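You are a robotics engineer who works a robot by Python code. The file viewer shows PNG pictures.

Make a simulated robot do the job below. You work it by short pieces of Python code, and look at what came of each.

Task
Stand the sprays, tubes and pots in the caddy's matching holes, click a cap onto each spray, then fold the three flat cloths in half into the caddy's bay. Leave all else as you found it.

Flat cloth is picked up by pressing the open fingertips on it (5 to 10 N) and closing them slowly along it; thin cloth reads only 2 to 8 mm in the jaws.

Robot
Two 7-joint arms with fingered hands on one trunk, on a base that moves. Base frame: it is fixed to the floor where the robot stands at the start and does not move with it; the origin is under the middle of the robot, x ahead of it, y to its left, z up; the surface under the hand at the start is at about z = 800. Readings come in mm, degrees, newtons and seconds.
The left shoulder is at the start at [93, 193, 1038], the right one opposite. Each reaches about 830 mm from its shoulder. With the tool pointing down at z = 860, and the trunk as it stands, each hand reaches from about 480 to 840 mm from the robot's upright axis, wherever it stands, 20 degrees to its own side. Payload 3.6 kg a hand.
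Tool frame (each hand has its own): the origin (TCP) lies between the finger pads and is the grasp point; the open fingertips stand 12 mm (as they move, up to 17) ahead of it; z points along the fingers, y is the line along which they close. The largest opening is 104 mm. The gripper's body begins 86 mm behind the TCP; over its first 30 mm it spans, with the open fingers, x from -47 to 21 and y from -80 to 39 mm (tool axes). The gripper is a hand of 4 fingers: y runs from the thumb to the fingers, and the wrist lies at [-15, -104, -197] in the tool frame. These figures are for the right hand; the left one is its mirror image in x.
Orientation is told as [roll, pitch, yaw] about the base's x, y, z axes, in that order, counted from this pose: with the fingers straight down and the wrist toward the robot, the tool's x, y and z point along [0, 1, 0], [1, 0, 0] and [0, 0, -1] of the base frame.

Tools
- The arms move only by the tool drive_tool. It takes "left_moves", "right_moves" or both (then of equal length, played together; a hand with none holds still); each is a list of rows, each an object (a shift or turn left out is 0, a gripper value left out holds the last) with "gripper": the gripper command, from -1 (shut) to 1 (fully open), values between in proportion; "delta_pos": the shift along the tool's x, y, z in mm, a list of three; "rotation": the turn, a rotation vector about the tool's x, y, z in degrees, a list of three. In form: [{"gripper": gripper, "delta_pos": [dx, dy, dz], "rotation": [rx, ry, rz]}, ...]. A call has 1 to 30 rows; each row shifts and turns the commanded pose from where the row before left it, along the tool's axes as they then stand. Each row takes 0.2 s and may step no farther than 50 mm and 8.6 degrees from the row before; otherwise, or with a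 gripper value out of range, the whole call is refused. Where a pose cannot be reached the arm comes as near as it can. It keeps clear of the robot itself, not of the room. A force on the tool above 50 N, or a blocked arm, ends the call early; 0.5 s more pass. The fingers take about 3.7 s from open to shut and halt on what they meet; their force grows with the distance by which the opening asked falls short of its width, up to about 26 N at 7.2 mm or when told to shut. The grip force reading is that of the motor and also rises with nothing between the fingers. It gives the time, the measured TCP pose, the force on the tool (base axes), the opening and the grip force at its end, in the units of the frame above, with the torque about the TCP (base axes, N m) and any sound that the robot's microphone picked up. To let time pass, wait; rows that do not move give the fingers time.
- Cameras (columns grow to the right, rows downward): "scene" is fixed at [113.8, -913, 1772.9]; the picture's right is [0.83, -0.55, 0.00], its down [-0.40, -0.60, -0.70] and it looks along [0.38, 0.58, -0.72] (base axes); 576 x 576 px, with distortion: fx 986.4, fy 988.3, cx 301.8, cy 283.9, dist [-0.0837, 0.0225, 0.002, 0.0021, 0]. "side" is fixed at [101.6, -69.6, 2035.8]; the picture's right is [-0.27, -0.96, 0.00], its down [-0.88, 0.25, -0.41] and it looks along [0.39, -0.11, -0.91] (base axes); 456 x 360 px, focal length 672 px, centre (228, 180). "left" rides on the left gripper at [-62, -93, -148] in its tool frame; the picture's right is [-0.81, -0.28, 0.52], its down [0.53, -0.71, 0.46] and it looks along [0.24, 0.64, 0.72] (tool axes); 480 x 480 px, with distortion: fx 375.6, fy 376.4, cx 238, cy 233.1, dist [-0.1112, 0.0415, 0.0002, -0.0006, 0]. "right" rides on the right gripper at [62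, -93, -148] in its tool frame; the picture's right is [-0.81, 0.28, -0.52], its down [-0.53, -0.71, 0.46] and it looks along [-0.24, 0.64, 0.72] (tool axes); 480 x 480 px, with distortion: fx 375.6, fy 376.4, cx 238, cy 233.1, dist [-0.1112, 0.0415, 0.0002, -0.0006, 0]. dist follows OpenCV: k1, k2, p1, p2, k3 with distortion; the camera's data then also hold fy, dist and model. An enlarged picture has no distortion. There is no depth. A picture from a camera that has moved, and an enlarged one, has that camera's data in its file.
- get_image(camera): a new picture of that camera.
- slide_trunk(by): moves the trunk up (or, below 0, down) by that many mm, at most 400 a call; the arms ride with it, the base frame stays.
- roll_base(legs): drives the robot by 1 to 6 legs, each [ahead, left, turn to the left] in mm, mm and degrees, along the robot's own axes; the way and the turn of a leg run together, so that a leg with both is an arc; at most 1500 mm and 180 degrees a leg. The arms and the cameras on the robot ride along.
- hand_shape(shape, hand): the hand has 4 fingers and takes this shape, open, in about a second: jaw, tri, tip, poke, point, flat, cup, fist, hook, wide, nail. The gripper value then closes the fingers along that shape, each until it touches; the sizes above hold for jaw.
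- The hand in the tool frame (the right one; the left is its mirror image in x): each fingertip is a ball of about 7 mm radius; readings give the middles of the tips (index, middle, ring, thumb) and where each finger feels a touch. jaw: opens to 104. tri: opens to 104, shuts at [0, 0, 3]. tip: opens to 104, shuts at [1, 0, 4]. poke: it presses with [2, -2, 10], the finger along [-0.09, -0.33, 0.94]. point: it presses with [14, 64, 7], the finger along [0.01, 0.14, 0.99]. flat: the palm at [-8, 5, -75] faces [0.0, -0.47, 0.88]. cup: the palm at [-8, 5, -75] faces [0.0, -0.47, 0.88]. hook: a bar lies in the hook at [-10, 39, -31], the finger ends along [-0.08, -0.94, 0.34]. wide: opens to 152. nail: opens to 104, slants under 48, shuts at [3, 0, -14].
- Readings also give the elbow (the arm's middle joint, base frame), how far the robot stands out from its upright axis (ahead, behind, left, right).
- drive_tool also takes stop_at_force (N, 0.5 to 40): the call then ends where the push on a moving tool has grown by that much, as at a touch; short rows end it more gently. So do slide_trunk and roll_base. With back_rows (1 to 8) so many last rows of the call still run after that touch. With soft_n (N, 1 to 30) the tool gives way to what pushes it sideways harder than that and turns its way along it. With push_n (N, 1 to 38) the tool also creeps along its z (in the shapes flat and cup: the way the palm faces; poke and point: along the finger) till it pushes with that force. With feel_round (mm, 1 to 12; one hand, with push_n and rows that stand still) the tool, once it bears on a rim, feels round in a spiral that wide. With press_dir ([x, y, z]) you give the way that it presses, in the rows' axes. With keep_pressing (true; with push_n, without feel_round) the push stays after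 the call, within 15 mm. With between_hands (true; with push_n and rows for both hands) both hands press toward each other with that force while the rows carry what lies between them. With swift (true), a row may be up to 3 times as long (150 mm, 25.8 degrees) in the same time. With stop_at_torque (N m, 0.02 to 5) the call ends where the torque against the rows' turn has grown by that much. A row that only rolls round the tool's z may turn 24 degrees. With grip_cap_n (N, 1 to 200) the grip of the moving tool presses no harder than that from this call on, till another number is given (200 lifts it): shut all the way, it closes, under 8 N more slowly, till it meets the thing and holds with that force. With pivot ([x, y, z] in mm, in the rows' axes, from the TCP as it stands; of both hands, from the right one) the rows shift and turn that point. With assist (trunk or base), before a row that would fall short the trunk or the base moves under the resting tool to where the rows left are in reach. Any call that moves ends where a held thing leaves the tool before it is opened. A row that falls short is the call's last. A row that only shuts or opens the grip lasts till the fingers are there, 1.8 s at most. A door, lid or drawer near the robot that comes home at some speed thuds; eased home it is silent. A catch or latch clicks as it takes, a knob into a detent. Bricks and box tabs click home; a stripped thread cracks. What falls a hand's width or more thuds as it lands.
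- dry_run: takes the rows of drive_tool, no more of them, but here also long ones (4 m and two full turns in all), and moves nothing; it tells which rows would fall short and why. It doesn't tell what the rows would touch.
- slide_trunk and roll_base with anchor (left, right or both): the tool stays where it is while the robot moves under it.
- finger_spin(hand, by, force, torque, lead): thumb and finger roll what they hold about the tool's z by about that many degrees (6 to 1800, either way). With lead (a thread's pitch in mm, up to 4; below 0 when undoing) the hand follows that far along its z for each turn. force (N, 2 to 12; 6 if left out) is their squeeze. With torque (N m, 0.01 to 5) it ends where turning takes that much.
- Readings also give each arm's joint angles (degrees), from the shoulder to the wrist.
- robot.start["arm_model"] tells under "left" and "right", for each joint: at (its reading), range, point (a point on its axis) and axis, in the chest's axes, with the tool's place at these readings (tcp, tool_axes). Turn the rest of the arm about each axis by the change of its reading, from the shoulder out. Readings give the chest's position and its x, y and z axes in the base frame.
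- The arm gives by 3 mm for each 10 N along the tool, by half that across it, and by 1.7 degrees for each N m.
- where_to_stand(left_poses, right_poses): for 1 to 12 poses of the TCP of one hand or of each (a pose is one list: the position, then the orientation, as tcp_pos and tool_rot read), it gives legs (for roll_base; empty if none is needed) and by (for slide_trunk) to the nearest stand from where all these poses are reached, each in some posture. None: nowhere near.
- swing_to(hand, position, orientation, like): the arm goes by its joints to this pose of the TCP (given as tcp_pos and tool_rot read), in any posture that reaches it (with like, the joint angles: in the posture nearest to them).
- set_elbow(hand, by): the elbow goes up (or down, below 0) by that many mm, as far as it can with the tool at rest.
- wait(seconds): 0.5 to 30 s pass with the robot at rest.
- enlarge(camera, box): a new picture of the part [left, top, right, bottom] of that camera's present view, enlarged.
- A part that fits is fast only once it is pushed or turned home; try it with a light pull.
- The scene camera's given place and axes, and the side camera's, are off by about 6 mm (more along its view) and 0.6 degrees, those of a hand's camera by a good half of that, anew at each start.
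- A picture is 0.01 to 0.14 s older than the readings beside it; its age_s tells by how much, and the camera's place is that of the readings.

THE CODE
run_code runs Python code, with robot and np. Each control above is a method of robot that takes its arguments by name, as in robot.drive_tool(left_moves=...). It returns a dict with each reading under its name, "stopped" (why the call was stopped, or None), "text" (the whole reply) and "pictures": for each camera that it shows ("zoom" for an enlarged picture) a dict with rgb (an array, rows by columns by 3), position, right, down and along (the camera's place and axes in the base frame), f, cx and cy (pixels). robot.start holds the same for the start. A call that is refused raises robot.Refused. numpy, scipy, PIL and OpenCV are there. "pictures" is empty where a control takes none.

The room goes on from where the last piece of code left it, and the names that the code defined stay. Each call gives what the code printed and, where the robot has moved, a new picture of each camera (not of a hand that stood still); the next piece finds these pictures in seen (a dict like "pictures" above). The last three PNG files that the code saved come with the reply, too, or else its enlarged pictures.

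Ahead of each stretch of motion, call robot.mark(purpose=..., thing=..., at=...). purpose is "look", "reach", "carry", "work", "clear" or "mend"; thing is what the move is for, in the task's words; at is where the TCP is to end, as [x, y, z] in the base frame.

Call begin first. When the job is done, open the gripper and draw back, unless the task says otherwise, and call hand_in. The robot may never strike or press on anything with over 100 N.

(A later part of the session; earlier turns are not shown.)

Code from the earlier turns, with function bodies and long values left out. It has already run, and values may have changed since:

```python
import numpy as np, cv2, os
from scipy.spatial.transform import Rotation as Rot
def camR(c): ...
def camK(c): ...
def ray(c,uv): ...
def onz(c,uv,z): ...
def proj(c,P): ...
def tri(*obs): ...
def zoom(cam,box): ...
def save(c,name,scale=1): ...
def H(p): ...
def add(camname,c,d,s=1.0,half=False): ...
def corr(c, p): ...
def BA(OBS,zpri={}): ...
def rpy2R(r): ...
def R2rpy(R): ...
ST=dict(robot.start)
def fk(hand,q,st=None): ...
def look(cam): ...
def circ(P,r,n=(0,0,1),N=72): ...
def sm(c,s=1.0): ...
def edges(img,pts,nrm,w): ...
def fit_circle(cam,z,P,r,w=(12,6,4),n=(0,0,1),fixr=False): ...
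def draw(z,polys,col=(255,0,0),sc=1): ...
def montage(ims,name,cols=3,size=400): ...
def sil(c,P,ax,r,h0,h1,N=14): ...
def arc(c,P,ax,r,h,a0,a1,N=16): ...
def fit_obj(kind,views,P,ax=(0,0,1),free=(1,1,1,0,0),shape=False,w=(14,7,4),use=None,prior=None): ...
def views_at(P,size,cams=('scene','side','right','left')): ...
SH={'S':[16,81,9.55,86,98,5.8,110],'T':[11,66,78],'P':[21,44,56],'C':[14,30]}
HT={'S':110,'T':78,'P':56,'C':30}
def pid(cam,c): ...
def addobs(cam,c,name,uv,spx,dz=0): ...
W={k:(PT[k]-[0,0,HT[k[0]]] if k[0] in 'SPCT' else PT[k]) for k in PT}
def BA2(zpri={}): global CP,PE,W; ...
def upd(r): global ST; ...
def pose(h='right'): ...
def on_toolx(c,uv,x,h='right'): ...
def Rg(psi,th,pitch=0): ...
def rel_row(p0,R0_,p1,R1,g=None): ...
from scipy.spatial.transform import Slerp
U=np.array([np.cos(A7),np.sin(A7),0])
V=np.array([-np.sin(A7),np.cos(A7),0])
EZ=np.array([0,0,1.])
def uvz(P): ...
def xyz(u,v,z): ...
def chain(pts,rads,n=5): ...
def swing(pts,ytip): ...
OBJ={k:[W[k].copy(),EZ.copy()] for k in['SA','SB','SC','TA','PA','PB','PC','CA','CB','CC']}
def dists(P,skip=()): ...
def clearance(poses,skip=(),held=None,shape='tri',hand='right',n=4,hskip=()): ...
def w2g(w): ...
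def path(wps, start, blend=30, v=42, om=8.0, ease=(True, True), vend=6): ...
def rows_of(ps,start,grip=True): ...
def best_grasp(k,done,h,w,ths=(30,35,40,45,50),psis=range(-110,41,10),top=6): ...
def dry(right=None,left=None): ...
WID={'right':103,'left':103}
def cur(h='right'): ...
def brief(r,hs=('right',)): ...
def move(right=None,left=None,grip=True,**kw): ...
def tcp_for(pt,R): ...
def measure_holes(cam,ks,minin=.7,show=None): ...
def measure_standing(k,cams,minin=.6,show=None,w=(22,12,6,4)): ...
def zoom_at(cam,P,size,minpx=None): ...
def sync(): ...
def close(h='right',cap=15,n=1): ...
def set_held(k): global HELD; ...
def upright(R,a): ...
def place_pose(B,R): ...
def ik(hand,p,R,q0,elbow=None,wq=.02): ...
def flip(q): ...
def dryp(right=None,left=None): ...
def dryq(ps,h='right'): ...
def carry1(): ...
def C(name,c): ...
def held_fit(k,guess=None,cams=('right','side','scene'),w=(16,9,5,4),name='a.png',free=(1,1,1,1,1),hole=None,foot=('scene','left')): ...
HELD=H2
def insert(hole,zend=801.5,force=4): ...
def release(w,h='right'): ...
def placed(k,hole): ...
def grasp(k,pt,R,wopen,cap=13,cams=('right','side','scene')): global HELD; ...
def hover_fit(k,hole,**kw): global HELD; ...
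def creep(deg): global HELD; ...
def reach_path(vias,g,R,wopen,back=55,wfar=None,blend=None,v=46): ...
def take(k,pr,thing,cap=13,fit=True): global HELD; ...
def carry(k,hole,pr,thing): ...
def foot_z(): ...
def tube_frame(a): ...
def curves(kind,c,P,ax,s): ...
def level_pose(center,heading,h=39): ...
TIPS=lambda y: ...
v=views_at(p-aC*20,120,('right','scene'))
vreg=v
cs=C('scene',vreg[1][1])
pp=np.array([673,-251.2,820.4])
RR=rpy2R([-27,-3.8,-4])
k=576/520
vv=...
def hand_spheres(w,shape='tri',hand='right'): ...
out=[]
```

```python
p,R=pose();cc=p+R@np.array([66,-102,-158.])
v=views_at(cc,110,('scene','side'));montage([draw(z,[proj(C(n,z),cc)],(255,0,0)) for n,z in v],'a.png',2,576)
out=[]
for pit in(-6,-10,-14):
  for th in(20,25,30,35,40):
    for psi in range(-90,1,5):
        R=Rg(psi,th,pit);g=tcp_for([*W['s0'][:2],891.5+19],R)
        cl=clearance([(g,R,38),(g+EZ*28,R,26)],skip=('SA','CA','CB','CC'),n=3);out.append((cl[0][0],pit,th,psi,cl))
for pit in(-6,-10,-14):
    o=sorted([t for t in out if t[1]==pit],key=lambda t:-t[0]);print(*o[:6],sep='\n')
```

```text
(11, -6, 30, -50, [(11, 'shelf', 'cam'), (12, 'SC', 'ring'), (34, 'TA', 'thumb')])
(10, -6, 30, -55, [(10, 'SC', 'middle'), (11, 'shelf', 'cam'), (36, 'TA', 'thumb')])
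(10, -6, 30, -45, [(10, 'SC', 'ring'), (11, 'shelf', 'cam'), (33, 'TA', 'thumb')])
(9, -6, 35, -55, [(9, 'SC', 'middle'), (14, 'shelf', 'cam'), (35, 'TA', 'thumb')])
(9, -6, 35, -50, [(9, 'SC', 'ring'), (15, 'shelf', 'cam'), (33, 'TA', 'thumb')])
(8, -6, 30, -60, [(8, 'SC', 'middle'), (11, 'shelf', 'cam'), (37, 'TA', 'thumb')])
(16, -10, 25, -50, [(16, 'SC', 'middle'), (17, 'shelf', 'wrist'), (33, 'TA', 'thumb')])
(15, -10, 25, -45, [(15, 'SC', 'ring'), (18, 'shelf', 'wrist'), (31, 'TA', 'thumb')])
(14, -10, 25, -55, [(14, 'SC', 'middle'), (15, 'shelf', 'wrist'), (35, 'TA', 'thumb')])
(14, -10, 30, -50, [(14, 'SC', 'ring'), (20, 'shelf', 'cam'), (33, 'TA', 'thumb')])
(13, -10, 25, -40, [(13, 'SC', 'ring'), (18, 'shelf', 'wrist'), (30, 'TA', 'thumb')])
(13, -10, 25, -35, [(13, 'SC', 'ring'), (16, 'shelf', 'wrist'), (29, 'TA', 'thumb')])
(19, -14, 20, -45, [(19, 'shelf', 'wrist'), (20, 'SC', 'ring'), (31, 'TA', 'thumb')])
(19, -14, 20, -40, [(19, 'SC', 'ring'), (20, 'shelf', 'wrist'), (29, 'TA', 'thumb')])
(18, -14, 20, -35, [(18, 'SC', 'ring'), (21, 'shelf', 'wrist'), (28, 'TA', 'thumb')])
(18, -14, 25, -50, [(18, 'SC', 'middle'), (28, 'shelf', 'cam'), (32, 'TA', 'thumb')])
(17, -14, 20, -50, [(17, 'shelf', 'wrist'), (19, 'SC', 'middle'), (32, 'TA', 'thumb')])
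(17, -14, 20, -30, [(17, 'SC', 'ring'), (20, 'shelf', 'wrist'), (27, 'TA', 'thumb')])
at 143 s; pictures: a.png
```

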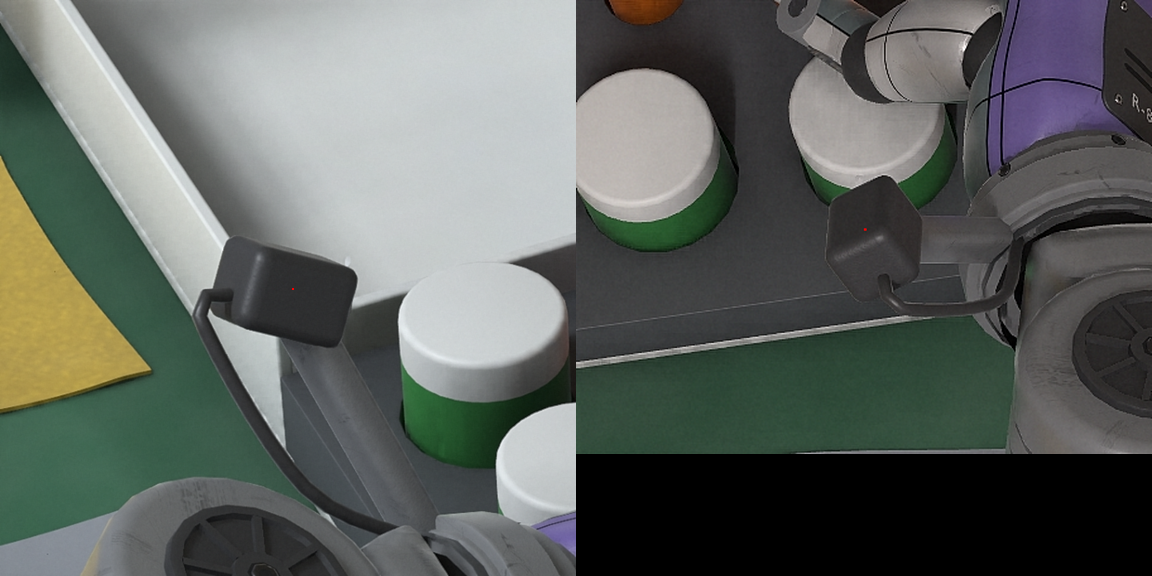

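```python
def fit_spray(k,cams=('scene','side','right')):
    b,a=OBJ[k];v=views_at(b+a*75,110,cams);f=fit_obj('S',v,b,a,free=(1,1,1,1,1),use=[0,1,3,4,5,6],w=(12,7,4))
    print(k,f['P'],np.degrees(f['ax'][:2]),f['inl'],'collar',f['P']+f['ax']*92);return f
ims=[]
for k in('SA','SC','SB'):
    f=fit_spray(k,('scene','side') if k=='SB' else('scene','side','right'));OBJ[k]=[f['P'],f['ax']];ims+=f['ims']
montage(ims,'b.png',4,380)
BA2({'CC':(800.5,1.)});sync()
Rc=Rg(-50,28,-8);p,R=pose()
g=tcp_for(W['CA']+[0,0,18],Rc);print(W['CA'],W['CB'],W['CC'])
pr=reach_path([(p-R[:,2]*55+[0,0,8],R,35)],g,Rc,44,back=55,wfar=50,blend=[25,30],v=42)
print(len(pr),clearance(pr[2:],n=5),clearance(pr,skip=('CA','TC','board','table')))
```

```text
SA [786.7  87.5 806.2] [0.3 0.2] [0.75, 0.94, 0.58] collar [787.1  87.8 898.2]
SC [778.5  25.2 806.3] [0.1 0. ] [0.8, 0.92, 0.69] collar [778.7  25.2 898.3]
SB [770.2 -35.5 806.4] [-0.  0.] [0.84, 0.91] collar [770.2 -35.5 898.4]
scene [ 2.92  0.23 -1.83 -0.18  0.48  0.34] +- [1.37 1.13 1.31 0.05 0.05 0.05]
side [ 1.66 -2.64 -8.31  0.05  0.38 -0.11] +- [1.53 1.54 1.44 0.06 0.06 0.05]
left [-0.55 -2.08  4.95 -0.04 -0.09  0.2 ] +- [0.85 0.86 1.18 0.1  0.09 0.08]
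right [ 0.79 -1.2  -8.28 -0.23 -0.25 -0.09] +- [0.51 0.48 1.16 0.06 0.06 0.06]
rms 0.3783884452387563 sd point [0.99 0.65 0.89] big []
[ 771.4 -213.1  806.2] [ 781.7 -365.8  806. ] [ 606.7 -398.1  800.5]
10 [(7, 'CA', 'index'), (10, 'board', 'thumb'), (13, 'table', 'thumb'), (36, 'PA', 'thumb'), (41, 'TC', 'thumb')] [(10, 'PA', 'thumb'), (27, 'SB', 'index'), (32, 'caddy', 'middle'), (38, 'PB', 'thumb')]
at 143 s; pictures: b.png
```

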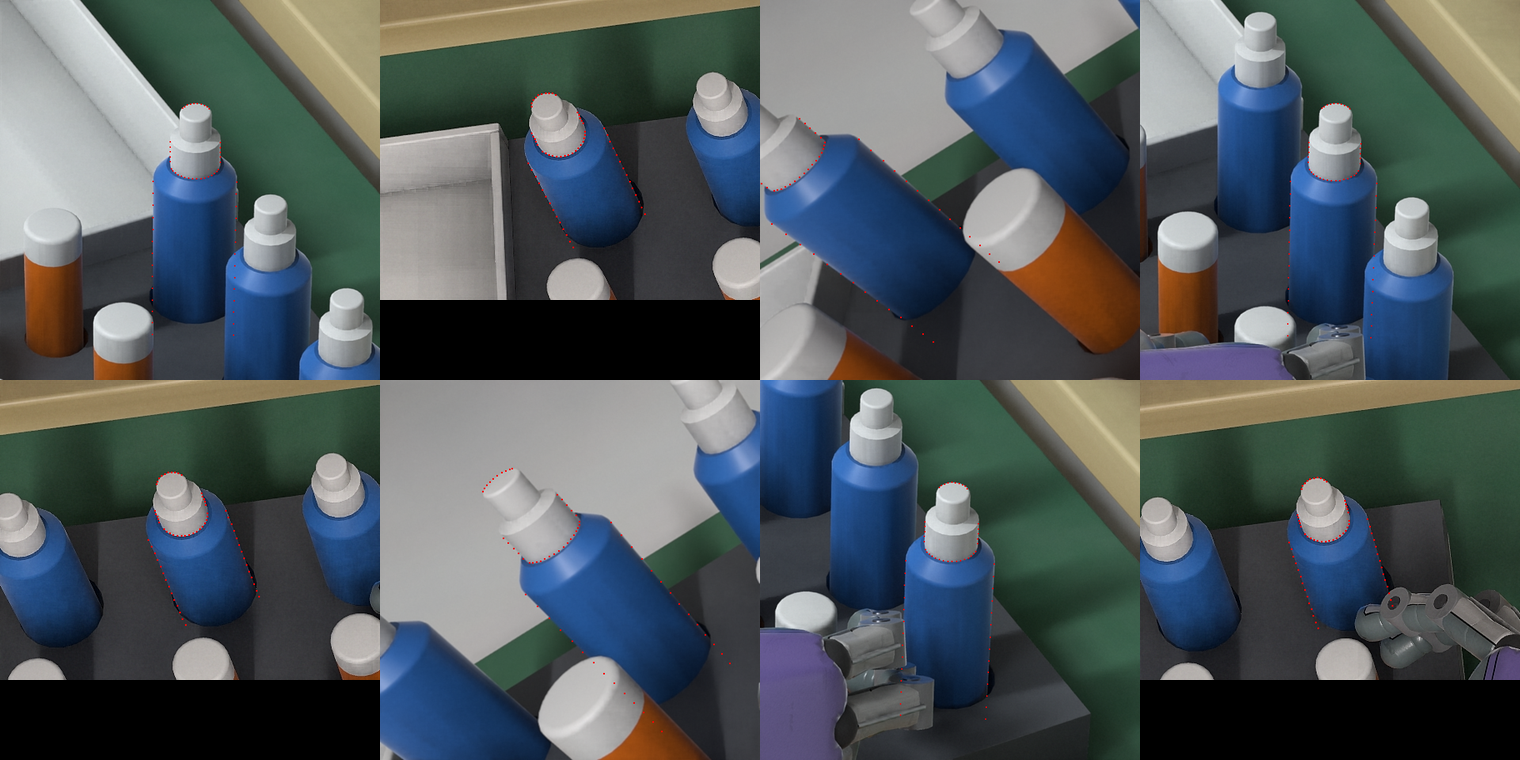

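```python
def cap_hover(k,R,gap=3.5):
    b,a=OBJ[k];return place_pose(b+a*(110+gap),R)
if take('CA',pr,'cap',cap=16):
    hov,Rh=cap_hover('SA',Rc);p,R=pose();print(hov,R2rpy(Rh))
    pr=path([(p+[-14,4,70],R),(xyz(732,10,hov[2]),Rh),(hov-U*22-V*25+[0,0,1.5],Rh),(hov,Rh)],cur(),blend=[35,60,25],v=42)
    for q in pr: print(q[0],clearance([q],skip=('CA',),held=HELD,n=3))
    dryp(pr)
```

```text
every row is in reach
t=145.8 stopped=None
 right p=[771.0, -214.0, 826.0] rot=[28.3, -7.9, -50.1] F=[0.1, -0.3, 0.0] T=[0.02, 0.01, 0.04] w=44.5 gf=0.1 elbow=[363.0, -339.0, 980.0] q=[112.3, 33.2, -78.3, 72.1, 30.3, -66.5, 106.0]
  right joints allow a turn about the tool's z of: [60.0, -60.0]
aim [ 770.2 -213.6  826.9]
t=147.7 stopped=None
 right p=[770.8, -213.9, 826.5] rot=[27.8, -8.0, -50.0] F=[0.1, 0.0, 0.2] T=[-0.01, 0.03, 0.0] w=18.5 gf=16.6 elbow=[364.0, -339.0, 981.0] q=[112.5, 33.0, -78.4, 72.0, 30.4, -66.8, 105.6]
  left_mean force: [0.05, -0.3, 0.11]
  right_mean force: [0.16, -0.11, 0.04]
  right_touch: [[8.2, 11.3, 2.9], [-6.7, 11.9, 3.6], None, [0.3, -13.2, 4.4]]
  right joints allow a turn about the tool's z of: [60.0, -60.0]
[[8.2, 16.8, 3.9], [-8.9, 14.9, 4.4], [-25.1, -7.1, -60.7], [-0.2, -17.5, 3.1]]
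fit [ 771.7 -211.8  806.7] tilt [-2.3 -3. ] inl [0.53, 0.4, 0.12] shift [0.3 1.3 0.5]
[787.1  86.8 939.6] [ 24.1  -8.8 -49.4]
[ 768.2 -213.1  839.7] [(16, 'held-board', ''), (18, 'held-table', ''), (24, 'board', 'middle')]
[ 762.5 -211.3  867.9] [(44, 'held-board', ''), (47, 'held-table', ''), (52, 'board', 'middle')]
[ 753.2 -192.3  900.1] [(42, 'shelf', 'wrist'), (76, 'held-board', ''), (79, 'held-table', '')]
[ 744.6 -156.   914.6] [(39, 'shelf', 'wrist'), (91, 'held-board', ''), (92, 'SB', 'thumb')]
[ 736.8 -118.5  926.6] [(33, 'shelf', 'cam'), (61, 'held-SB', ''), (65, 'SB', 'thumb')]
[734.2 -79.5 935.3] [(28, 'shelf', 'cam'), (32, 'held-SB', ''), (40, 'SB', 'thumb')]
[737.9 -39.8 939.7] [(9, 'held-SB', ''), (20, 'SB', 'index'), (25, 'shelf', 'cam')]
[746.6  -0.6 940.5] [(17, 'SB', 'middle'), (17, 'held-SC', ''), (20, 'held-SB', '')]
[755.5  36.8 940.9] [(5, 'held-SC', ''), (14, 'SC', 'middle'), (20, 'shelf', 'cam')]
[766.3  64.3 940.8] [(9, 'held-SA', ''), (17, 'SC', 'middle'), (17, 'shelf', 'cam')]
[779.2  79.7 940.1] [(4, 'held-SA', ''), (13, 'SA', 'thumb'), (16, 'shelf', 'cam')]
[787.1  86.8 939.6] [(6, 'held-SA', ''), (11, 'shelf', 'wrist'), (12, 'SA', 'thumb')]
right hand would fall short: row 11, 12 (row 11: the arm is stretched; short by 15.0 mm and 0.0 degrees; no clear posture reaches the last pose from here; it does with the base 100.0 mm ahead and 0.0 to the left; it does with the tool turned by [19.0, -22.0, 5.0] degrees about the base axes; with assist the robot looks for a place from which the rows are in reach)
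at 148 s; pictures: scene, right, side, a.png
```

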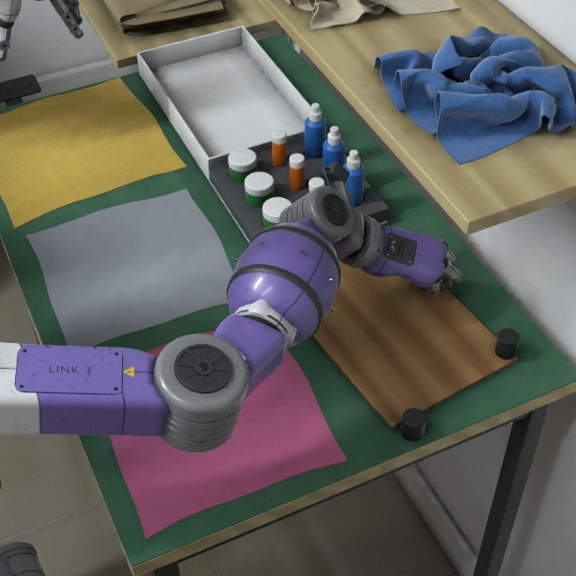

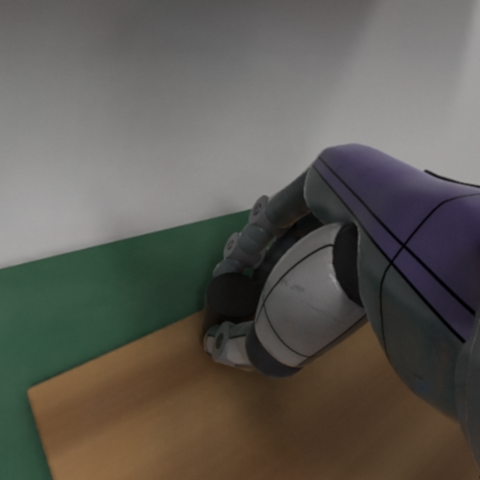

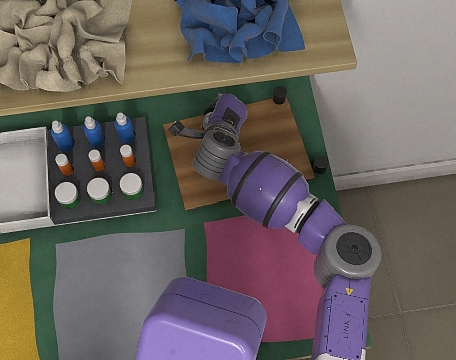

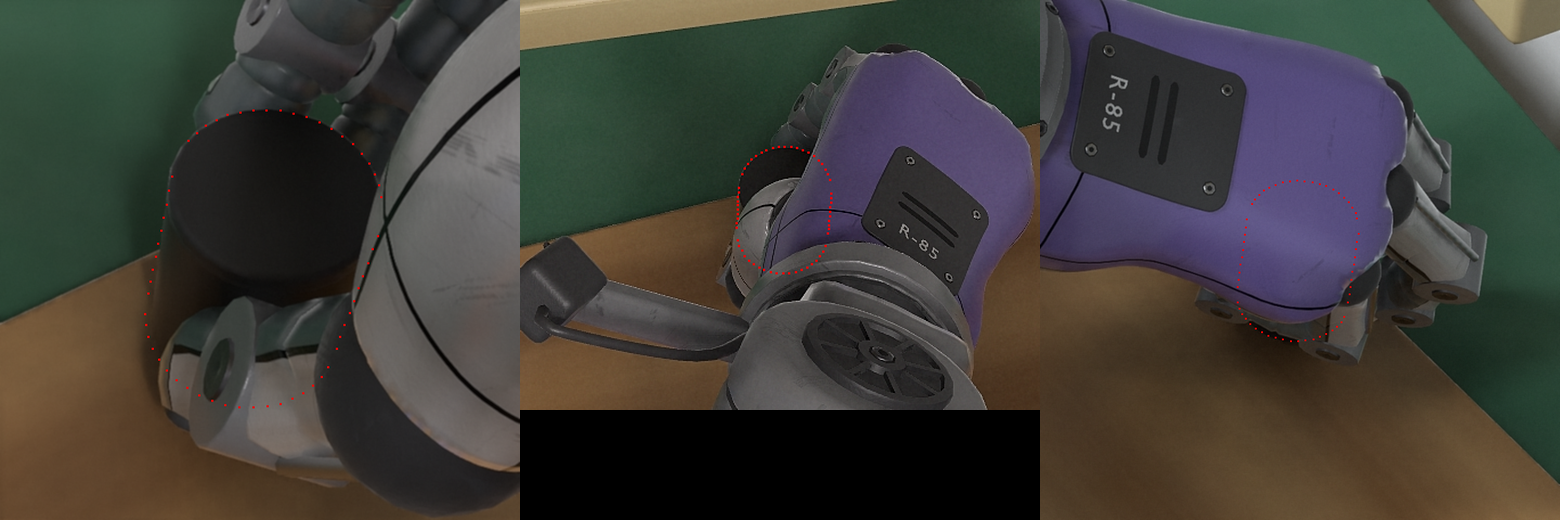

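```python
p,R=pose();a_=R@HELD[2];a_=(a_+EZ)/np.linalg.norm(a_+EZ);top=R@(HELD[1]+HELD[2]*30)+p;HELD=('C',R.T@(top-a_*30-p),R.T@a_)
sh=fk('right',ST['right_joint angles'])[2][1]
for psi in range(-50,-10,5):
    hov,Rh=cap_hover('SA',Rg(psi,28,-8))
    print(psi,R2rpy(Rh),round(np.linalg.norm(hov+Rh@[-15,-104,-197]-sh)),clearance([(hov,Rh,22),(hov-[0,0,28],Rh,38)],skip=('SA','CA'),n=3))
```

```text
-50 [ 25.9  -8.4 -49.7] 623 [(13, 'SC', 'ring'), (14, 'shelf', 'wrist'), (34, 'TA', 'thumb')]
-45 [ 25.9  -8.4 -44.7] 614 [(11, 'SC', 'ring'), (14, 'shelf', 'wrist'), (33, 'TA', 'thumb')]
-40 [ 25.9  -8.4 -39.7] 607 [(10, 'SC', 'ring'), (14, 'shelf', 'wrist'), (31, 'TA', 'thumb')]
-35 [ 25.9  -8.4 -34.7] 600 [(9, 'SC', 'ring'), (12, 'shelf', 'wrist'), (30, 'TA', 'thumb')]
-30 [ 25.9  -8.4 -29.7] 595 [(9, 'SC', 'ring'), (9, 'shelf', 'wrist'), (29, 'TA', 'thumb')]
-25 [ 25.9  -8.4 -24.7] 592 [(6, 'shelf', 'wrist'), (10, 'SC', 'ring'), (28, 'TA', 'thumb')]
-20 [ 25.9  -8.4 -19.7] 590 [(1, 'shelf', 'wrist'), (11, 'SC', 'ring'), (27, 'TA', 'thumb')]
-15 [ 25.9  -8.4 -14.7] 590 [(-4, 'shelf', 'wrist'), (12, 'SC', 'ring'), (27, 'TA', 'thumb')]
at 148 s; pictures: none, as the robot has not moved
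```

```python
hov,Rh=cap_hover('SA',Rg(-48,28,-8));p,R=pose()
robot.mark(purpose='carry',thing='cap',at=(hov-[0,0,27]).tolist())
pr=path([(p+[-8,2,55],R),(np.array([722,-190,925.]),Rh)],cur(),blend=30,v=42)
print(clearance(pr[1:],skip=('CA',),held=HELD));r=move(pr,grip=False)
r=upd(robot.roll_base(legs=[[7,60,0]]));brief(r,('right','left'));print(r['robot x, y, heading'],r['chest position'],r['chest axes'])
def check_cal(cam,ks):
    for k in ks:
        b,a=OBJ[k];h=HT[k[0]];v=views_at(b+a*h*.7,h+20,(cam,))
        if not v: continue
        f=fit_obj(k[0],v,b,a,use={'S':[0,1,3,4,5,6],'T':[0,1,3,4],'P':[0,1,3,4],'C':None}[k[0]],w=(22,12,6,4));print(k,cam,f['P']-b,f['inl'])
check_cal('right',['SB','SC','TC'])
```

```text
[(38, 'held-board', ''), (38, 'shelf', 'cam'), (40, 'held-table', ''), (45, 'board', 'middle')]
t=149.4 stopped=None
 right p=[721.7, -190.2, 925.3] rot=[26.4, -8.4, -47.7] F=[-0.1, 0.4, 0.7] T=[-0.02, 0.08, -0.04] w=18.5 gf=15.8 elbow=[356.0, -361.0, 1022.0] q=[120.4, 37.6, -74.7, 88.5, 37.0, -82.7, 102.8]
  right_touch: [[8.2, 12.4, 2.7], [-7.0, 11.0, 3.9], None, [-0.2, -13.8, 3.6]]
  right joints allow a turn about the tool's z of: [80.0, -70.0]
t=150.9 stopped=None
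 right p=[729.0, -130.0, 925.3] rot=[26.3, -8.4, -47.7] F=[0.5, 0.1, 0.7] T=[0.0, 0.14, -0.01] w=18.5 gf=16.2 elbow=[364.0, -301.0, 1022.0] q=[120.4, 37.6, -74.7, 88.5, 37.0, -82.7, 102.7]
 left p=[477.6, 400.2, 999.8] rot=[0.0, 0.1, 0.0] F=[0.0, 0.0, -0.1] T=[0.0, 0.0, -0.01] w=103.6 gf=0.1 elbow=[204.0, 546.0, 1003.0] q=[91.6, 71.4, -15.4, 119.0, 76.4, -102.2, 33.1]
  right_touch: [[8.1, 11.6, 3.1], [-6.4, 11.0, 4.0], None, [0.7, -13.9, 5.0]]
[5.2, 58.4, -0.0] [83.5, 60.3, 1051.4] [[0.8103, -0.0002, -0.586], [0.0, 1.0, -0.0003], [0.586, 0.0003, 0.8103]]
SB right [-1.3  0.3  1.7] [0.92]
at 151 s; pictures: scene, right, left, side, 496_zoom.png
```

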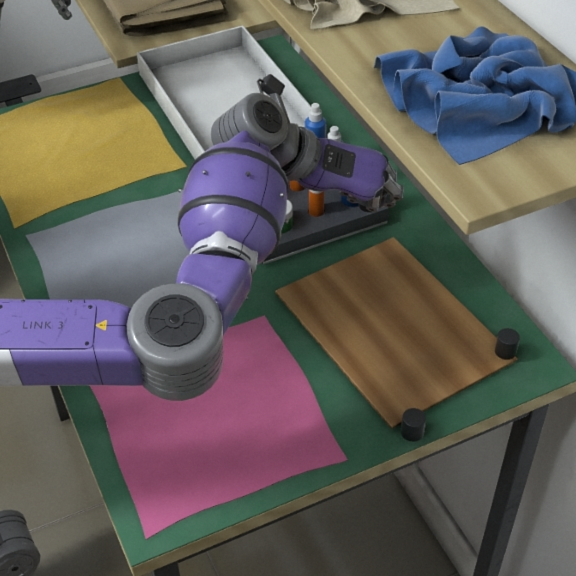

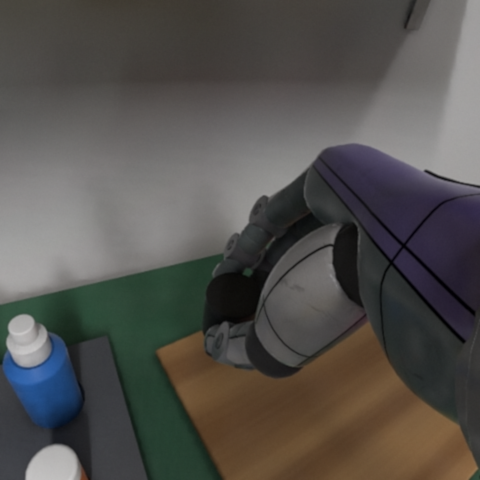

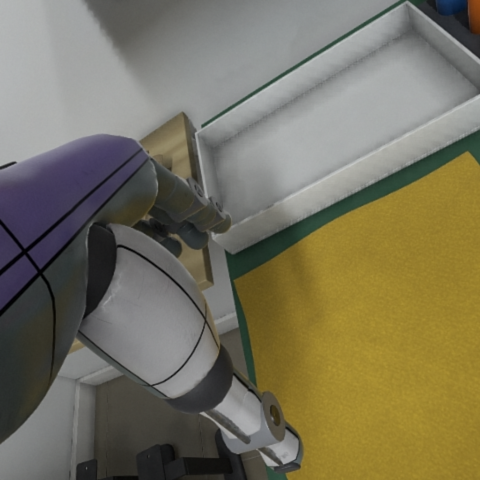

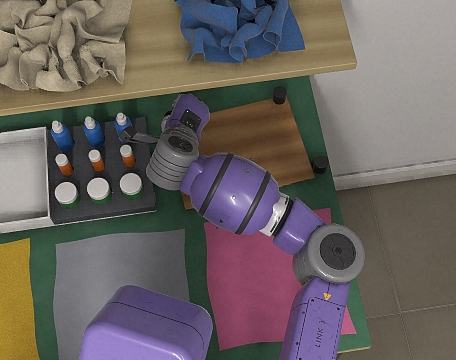

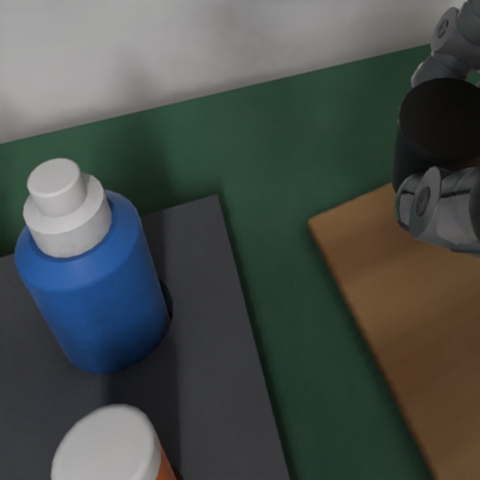

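```python
LYEL=zoom('left',[0,0,480,480]);LYEL0=seen['left']
hov,Rh=cap_hover('SA',Rg(-46,28,-8),gap=4.5)
pr=path([(xyz(726,70,hov[2]+1),Rh),(hov-U*30-V*14+[0,0,1.5],Rh),(hov,Rh)],cur(),blend=[60,22],v=42)
print(clearance(pr,skip=('CA',),held=HELD,n=6))
def cap_fit(k,s,w=(16,9,5,4),cams=('right','scene','side')):
    global HELD
    p,R=pose();b=R@HELD[1]+p;a=R@HELD[2]
    v=views_at(b+a*5,75,cams);f=fit_obj('C',v,b,a,free=(1,1,1,1,1),w=w)
    sb,sa=OBJ[s];tgt=sb+sa*((f['P'][2]-sb[2])/sa[2])
    print('cap',f['P'],'tilt',np.degrees(f['ax'][:2]),f['inl'],'shift',f['P']-b,'off axis',f['P']-tgt,'h',f['P'][2]-sb[2])
    montage([draw(im,[proj(C(n,z),q) for q in curves('S',C(n,z),sb,sa,SH['S'])[3:]],(0,255,0)) for im,(n,z) in zip(f['ims'],v)],'a.png',len(v),540)
    HELD=('C',R.T@(f['P']-p),R.T@f['ax']);return f
if dryp(pr):
    r=move(pr,grip=False);f=cap_fit('CA','SA')
```

```text
[(5, 'held-SA', ''), (13, 'SA', 'thumb'), (14, 'shelf', 'wrist'), (17, 'held-SC', ''), (18, 'SC', 'middle'), (18, 'held-SB', '')]
every row is in reach
t=153.2 stopped=None
 right p=[787.0, 87.3, 941.2] rot=[26.0, -8.3, -45.9] F=[0.3, -0.3, 0.2] T=[0.03, 0.06, 0.03] w=18.5 gf=15.9 elbow=[408.0, -77.0, 1058.0] q=[128.6, -4.9, -81.0, 41.5, 38.1, -76.4, 101.8]
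  right_touch: [[8.3, 12.0, 3.0], [-7.2, 11.2, 3.9], None, [0.8, -14.5, 4.6]]
  right joints allow a turn about the tool's z of: [10.0, -70.0]
cap [787.2  88.3 922.1] tilt [-1.9  1.9] [0.62, 0.53, 0.13] shift [0.4 0.1 0.8] off axis [0.  0.4 0. ] h 115.88979104325392
at 153 s; pictures: scene, right, side, a.png
```

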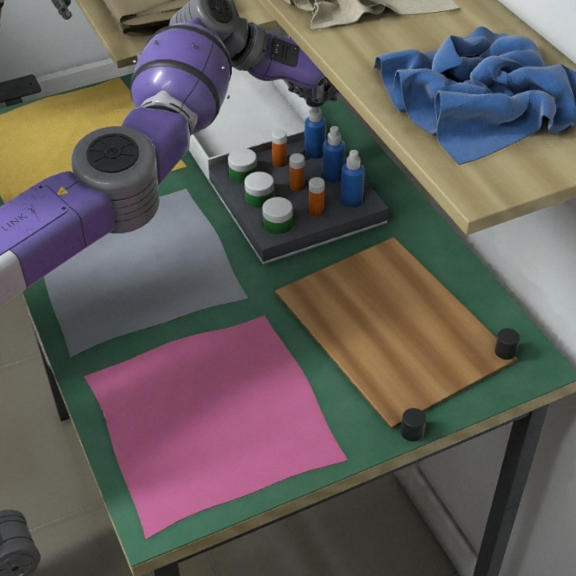

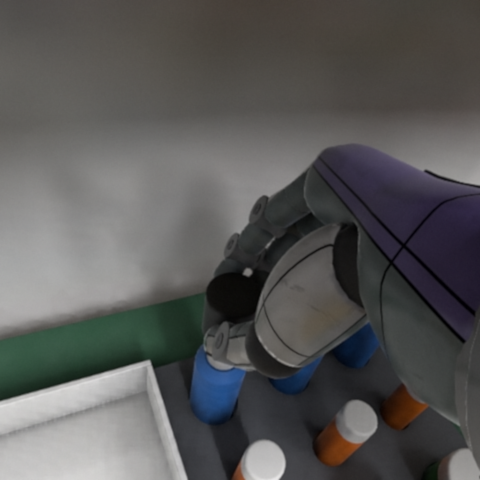

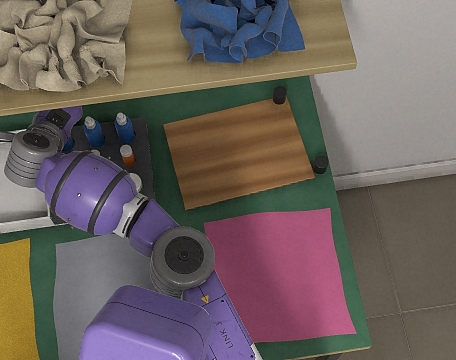

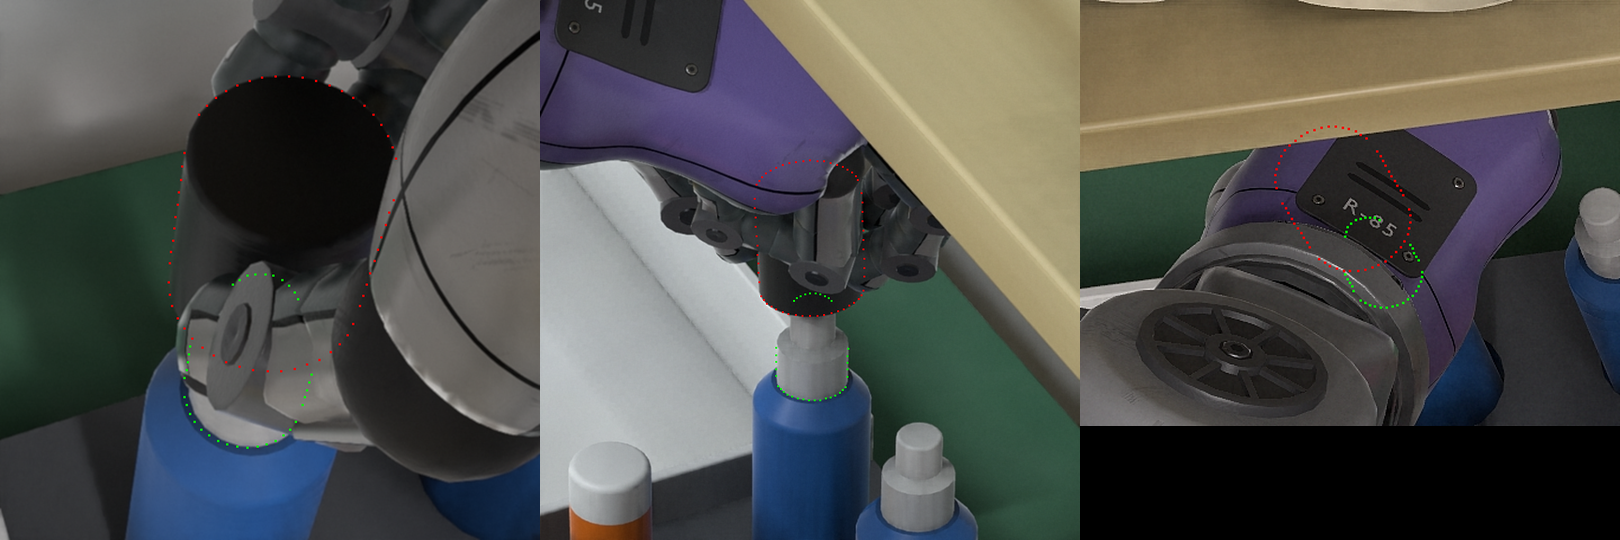

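```python
def cap_h(s):
    p,R=pose();b=R@HELD[1]+p;sb,sa=OBJ[s];return b[2]-sb[2],b-(sb+sa*((b[2]-sb[2])/sa[2]))
def cap_down(s,hs,force,**kw):
    p,R=pose();sb,sa=OBJ[s];ps=[]
    Ru=upright(R,HELD[2]);sl=Slerp([0,1],Rot.from_matrix([R,Ru]))
    for i,h in enumerate(hs):
        Q=sl(min(1,(i+1)/2)).as_matrix();ps.append((sb+sa*h-Q@HELD[1],Q,WID['right']))
    print(clearance(ps,skip=(s,'CA','CB','CC'),n=3))
    r=move(ps,grip=False,stop_at_force=force,**kw);print('cap h',cap_h(s));return r
robot.mark(purpose='work',thing='cap',at=(hov-[0,0,28]).tolist())
r=cap_down('SA',[111,106,101,97,93,89,86,84],5)
```

```text
[(10, 'SC', 'ring'), (10, 'shelf', 'wrist'), (36, 'TA', 'thumb')]
t=155.6 stopped=stopped in row 8 (right hand): the force on the tool changed by as much as was asked; the commanded pose now lies on the row's line, as far along as the tool got
 right p=[787.2, 85.6, 913.1] rot=[26.1, -5.9, -45.9] F=[0.1, 0.4, 1.6] T=[-0.04, 0.01, -0.05] w=18.5 gf=16.1 elbow=[409.0, -81.0, 1049.0] q=[126.9, -4.1, -83.6, 41.4, 40.9, -73.9, 103.6]
  right_touch: [[7.3, 11.8, 3.4], [-6.0, 10.9, 4.3], None, [0.9, -14.4, 3.4]]
  right joints allow a turn about the tool's z of: [10.0, -70.0]
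  stopped in row 8 (right hand): the force on the tool changed by as much as was asked; the commanded pose now lies on the row's line, as far along as the tool got
cap h (np.float64(87.83152770271954), array([-0.2, -0.6,  0. ]))
at 156 s; pictures: scene, right, side
```

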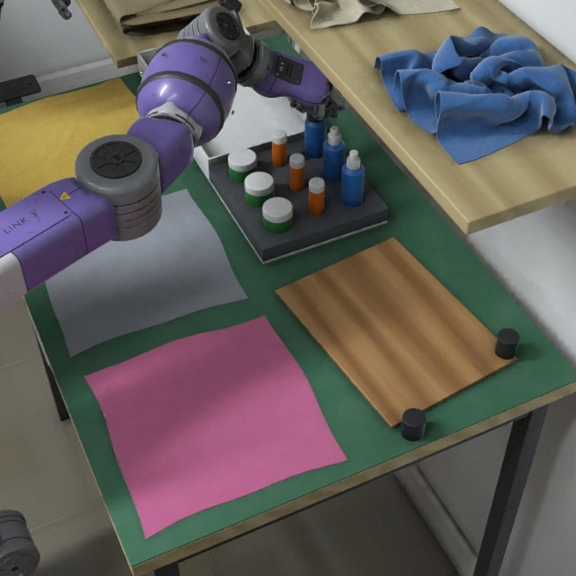

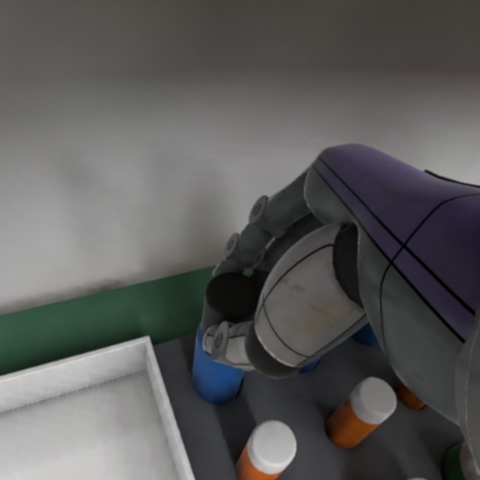

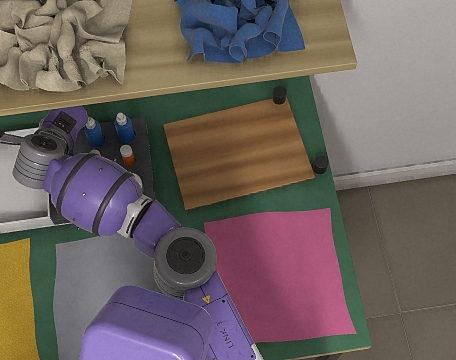

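```python
f=cap_fit('CA','SA',cams=('right','scene'));os.replace('a.png','b.png')
def press(dz,force,n,cap=None):
    p,R=pose();rows=[{'delta_pos':(R.T@np.array([0,0,-dz/n])).tolist()} for i in range(n)]
    kw={}
    if cap: kw['grip_cap_n']=cap;rows=[dict(r_,gripper=-1) for r_ in rows]
    r=upd(robot.drive_tool(right_moves=rows,stop_at_force=force,**kw));brief(r);return r
r=press(9,18,6,cap=22);print(cap_h('SA'));print(r['text'][-400:])
f=cap_fit('CA','SA',cams=('right','scene'))
```

```text
cap [787.6  87.3 894. ] tilt [-1.3  0.3] [0.68, 0.43] shift [ 0.7  0.1 -0. ] off axis [ 0.5 -0.5  0. ] h 87.81788327817583
t=157.1 stopped=None
 right p=[786.9, 85.2, 911.4] rot=[26.5, -6.2, -45.9] F=[-0.5, 0.3, 12.1] T=[0.03, 0.01, 0.0] w=17.4 gf=22.5 elbow=[409.0, -83.0, 1047.0] q=[126.5, -3.7, -83.6, 42.2, 40.2, -73.6, 104.3]
  right_touch: [[9.5, 12.4, 3.0], [-5.9, 12.2, 9.4], None, [2.3, -13.2, 3.6]]
  right joints allow a turn about the tool's z of: [10.0, -70.0]
(np.float64(86.12344456805238), array([ 0.3, -0.9,  0. ]))
_joint angles: [126.5, -3.7, -83.6, 42.2, 40.2, -73.6, 104.3]
right_elbow: [409.0, -83.0, 1047.0]
right joints allow a turn about the tool's z of: [10.0, -70.0]
trunk travel left (down, up): [-268.0, 268.0]
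robot x, y, heading: [5.2, 58.6, -0.0]
stands out: [810.0, 290.0, 560.0, 260.0]
chest position: [82.3, 60.2, 1051.6]
chest axes: [[0.8111, 0.0, -0.5848], [0.0, 1.0, 0.0], [0.5848, 0.0, 0.8111]]
cap [787.6  87.5 893.7] tilt [-0.5 -0. ] [0.58, 0.42] shift [0.2 0.6 1.4] off axis [ 0.6 -0.3  0. ] h 87.52846171072542
at 157 s; pictures: scene, side, b.png, a.png
```

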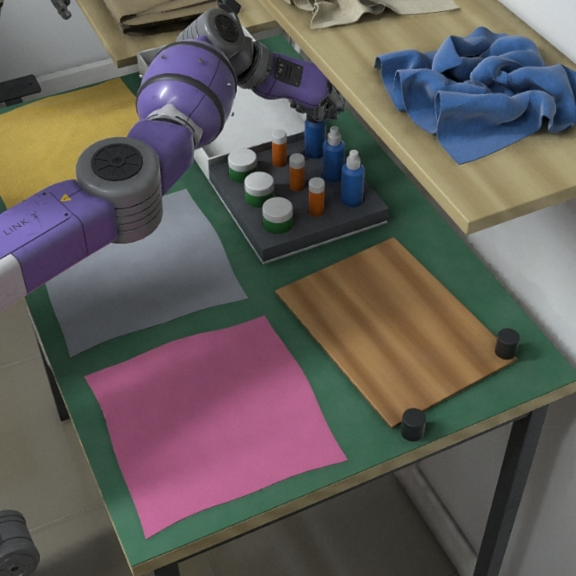

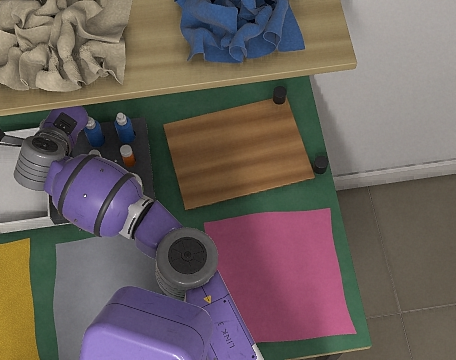

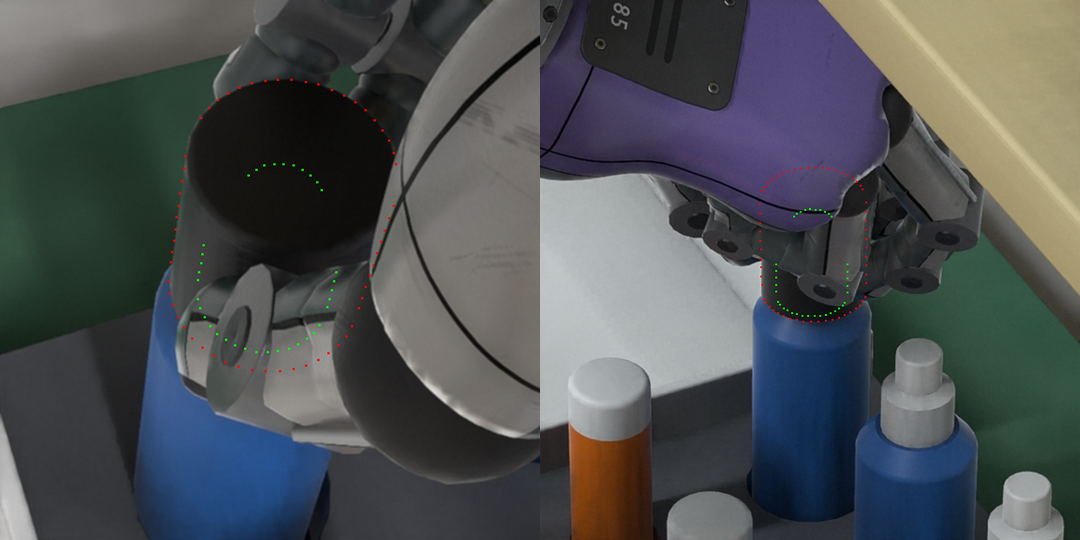

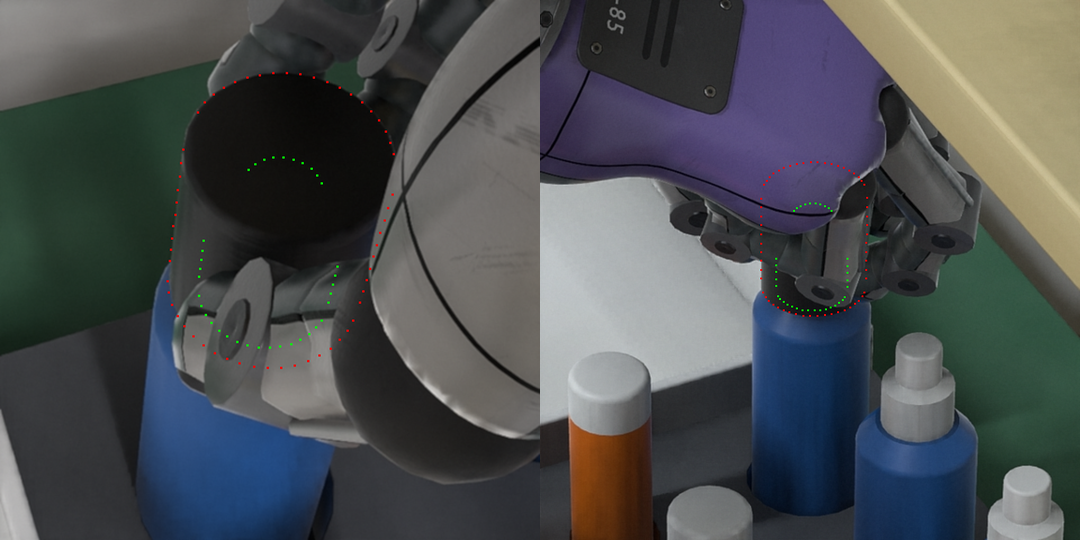

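```python
r=press(8,14,6);print(cap_h('SA'));print([l for l in r['text'].split('\n') if 'sound' in l or 'click' in l or 'heard' in l])
f=cap_fit('CA','SA',cams=('right','scene'))
```

```text
t=158.6 stopped=None
 right p=[786.4, 85.4, 908.8] rot=[26.8, -6.3, -45.7] F=[-0.9, 0.1, 20.7] T=[0.05, 0.01, 0.03] w=18.2 gf=22.0 elbow=[409.0, -85.0, 1044.0] q=[126.0, -3.4, -83.5, 42.8, 39.6, -73.4, 104.7]
  right_touch: [[9.2, 13.7, 3.0], [-5.9, 13.3, 8.8], None, [3.0, -12.5, 2.4]]
  right joints allow a turn about the tool's z of: [10.0, -70.0]
  heard: snap
(np.float64(84.93782106219123), array([ 0.1, -0. ,  0. ]))
['heard: snap']
cap [787.8  87.3 892.6] tilt [-0.6  0.5] [0.55, 0.38] shift [ 0.6 -0.4  1.5] off axis [ 0.7 -0.5  0. ] h 86.43277334389938
at 159 s; pictures: scene, side, a.png
```

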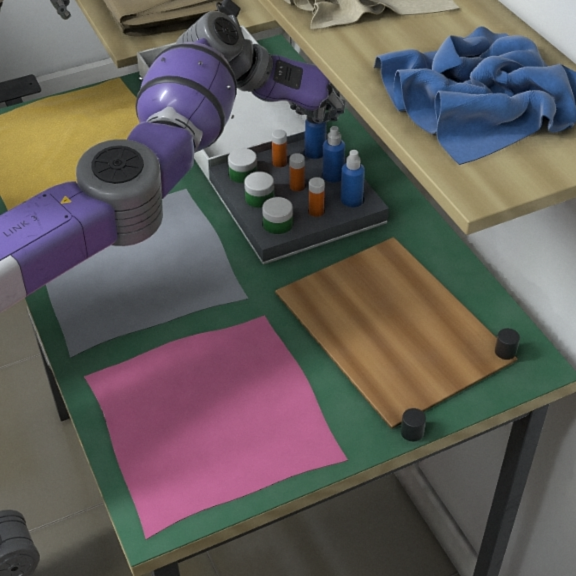

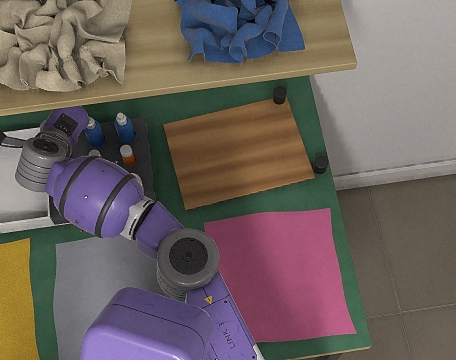

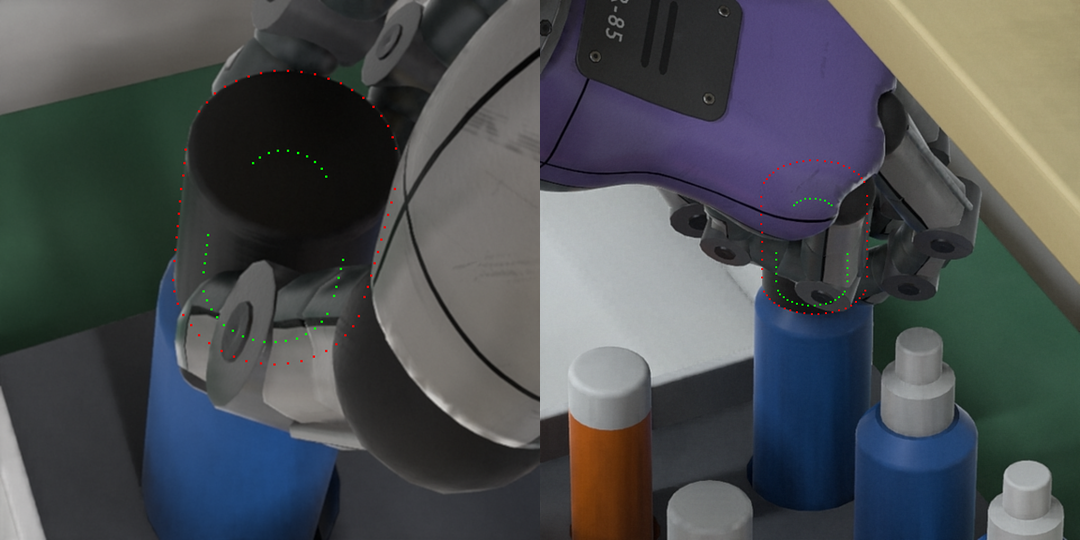

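```python
def shift(d,n,**kw):
    p,R=pose();r=upd(robot.drive_tool(right_moves=[{'delta_pos':(R.T@np.array(d,float)/n).tolist()} for i in range(n)],**kw));brief(r);return r
def spray_z(s):
    sb,sa=OBJ[s];z=zoom_at('scene',sb+sa*65,90);return z
z0=spray_z('SA')
r=shift([0,0,19.5],3);print(cap_h('SA'))
z1=spray_z('SA');montage([z0,z1],'a.png',2,560)
```

```text
t=159.7 stopped=None
 right p=[787.3, 85.6, 914.1] rot=[25.8, -5.6, -45.8] F=[-0.4, -0.1, -0.5] T=[0.01, 0.14, 0.01] w=17.6 gf=22.2 elbow=[408.0, -79.0, 1049.0] q=[126.8, -4.4, -82.6, 40.7, 40.5, -74.0, 102.7]
  right_touch: [[9.4, 12.9, 3.0], [-6.9, 11.8, 10.0], None, [0.7, -13.6, 2.6]]
  right joints allow a turn about the tool's z of: [10.0, -70.0]
(np.float64(91.70110779234892), array([ 1.2, -0.3,  0. ]))
at 160 s; pictures: scene, right, side, a.png
```

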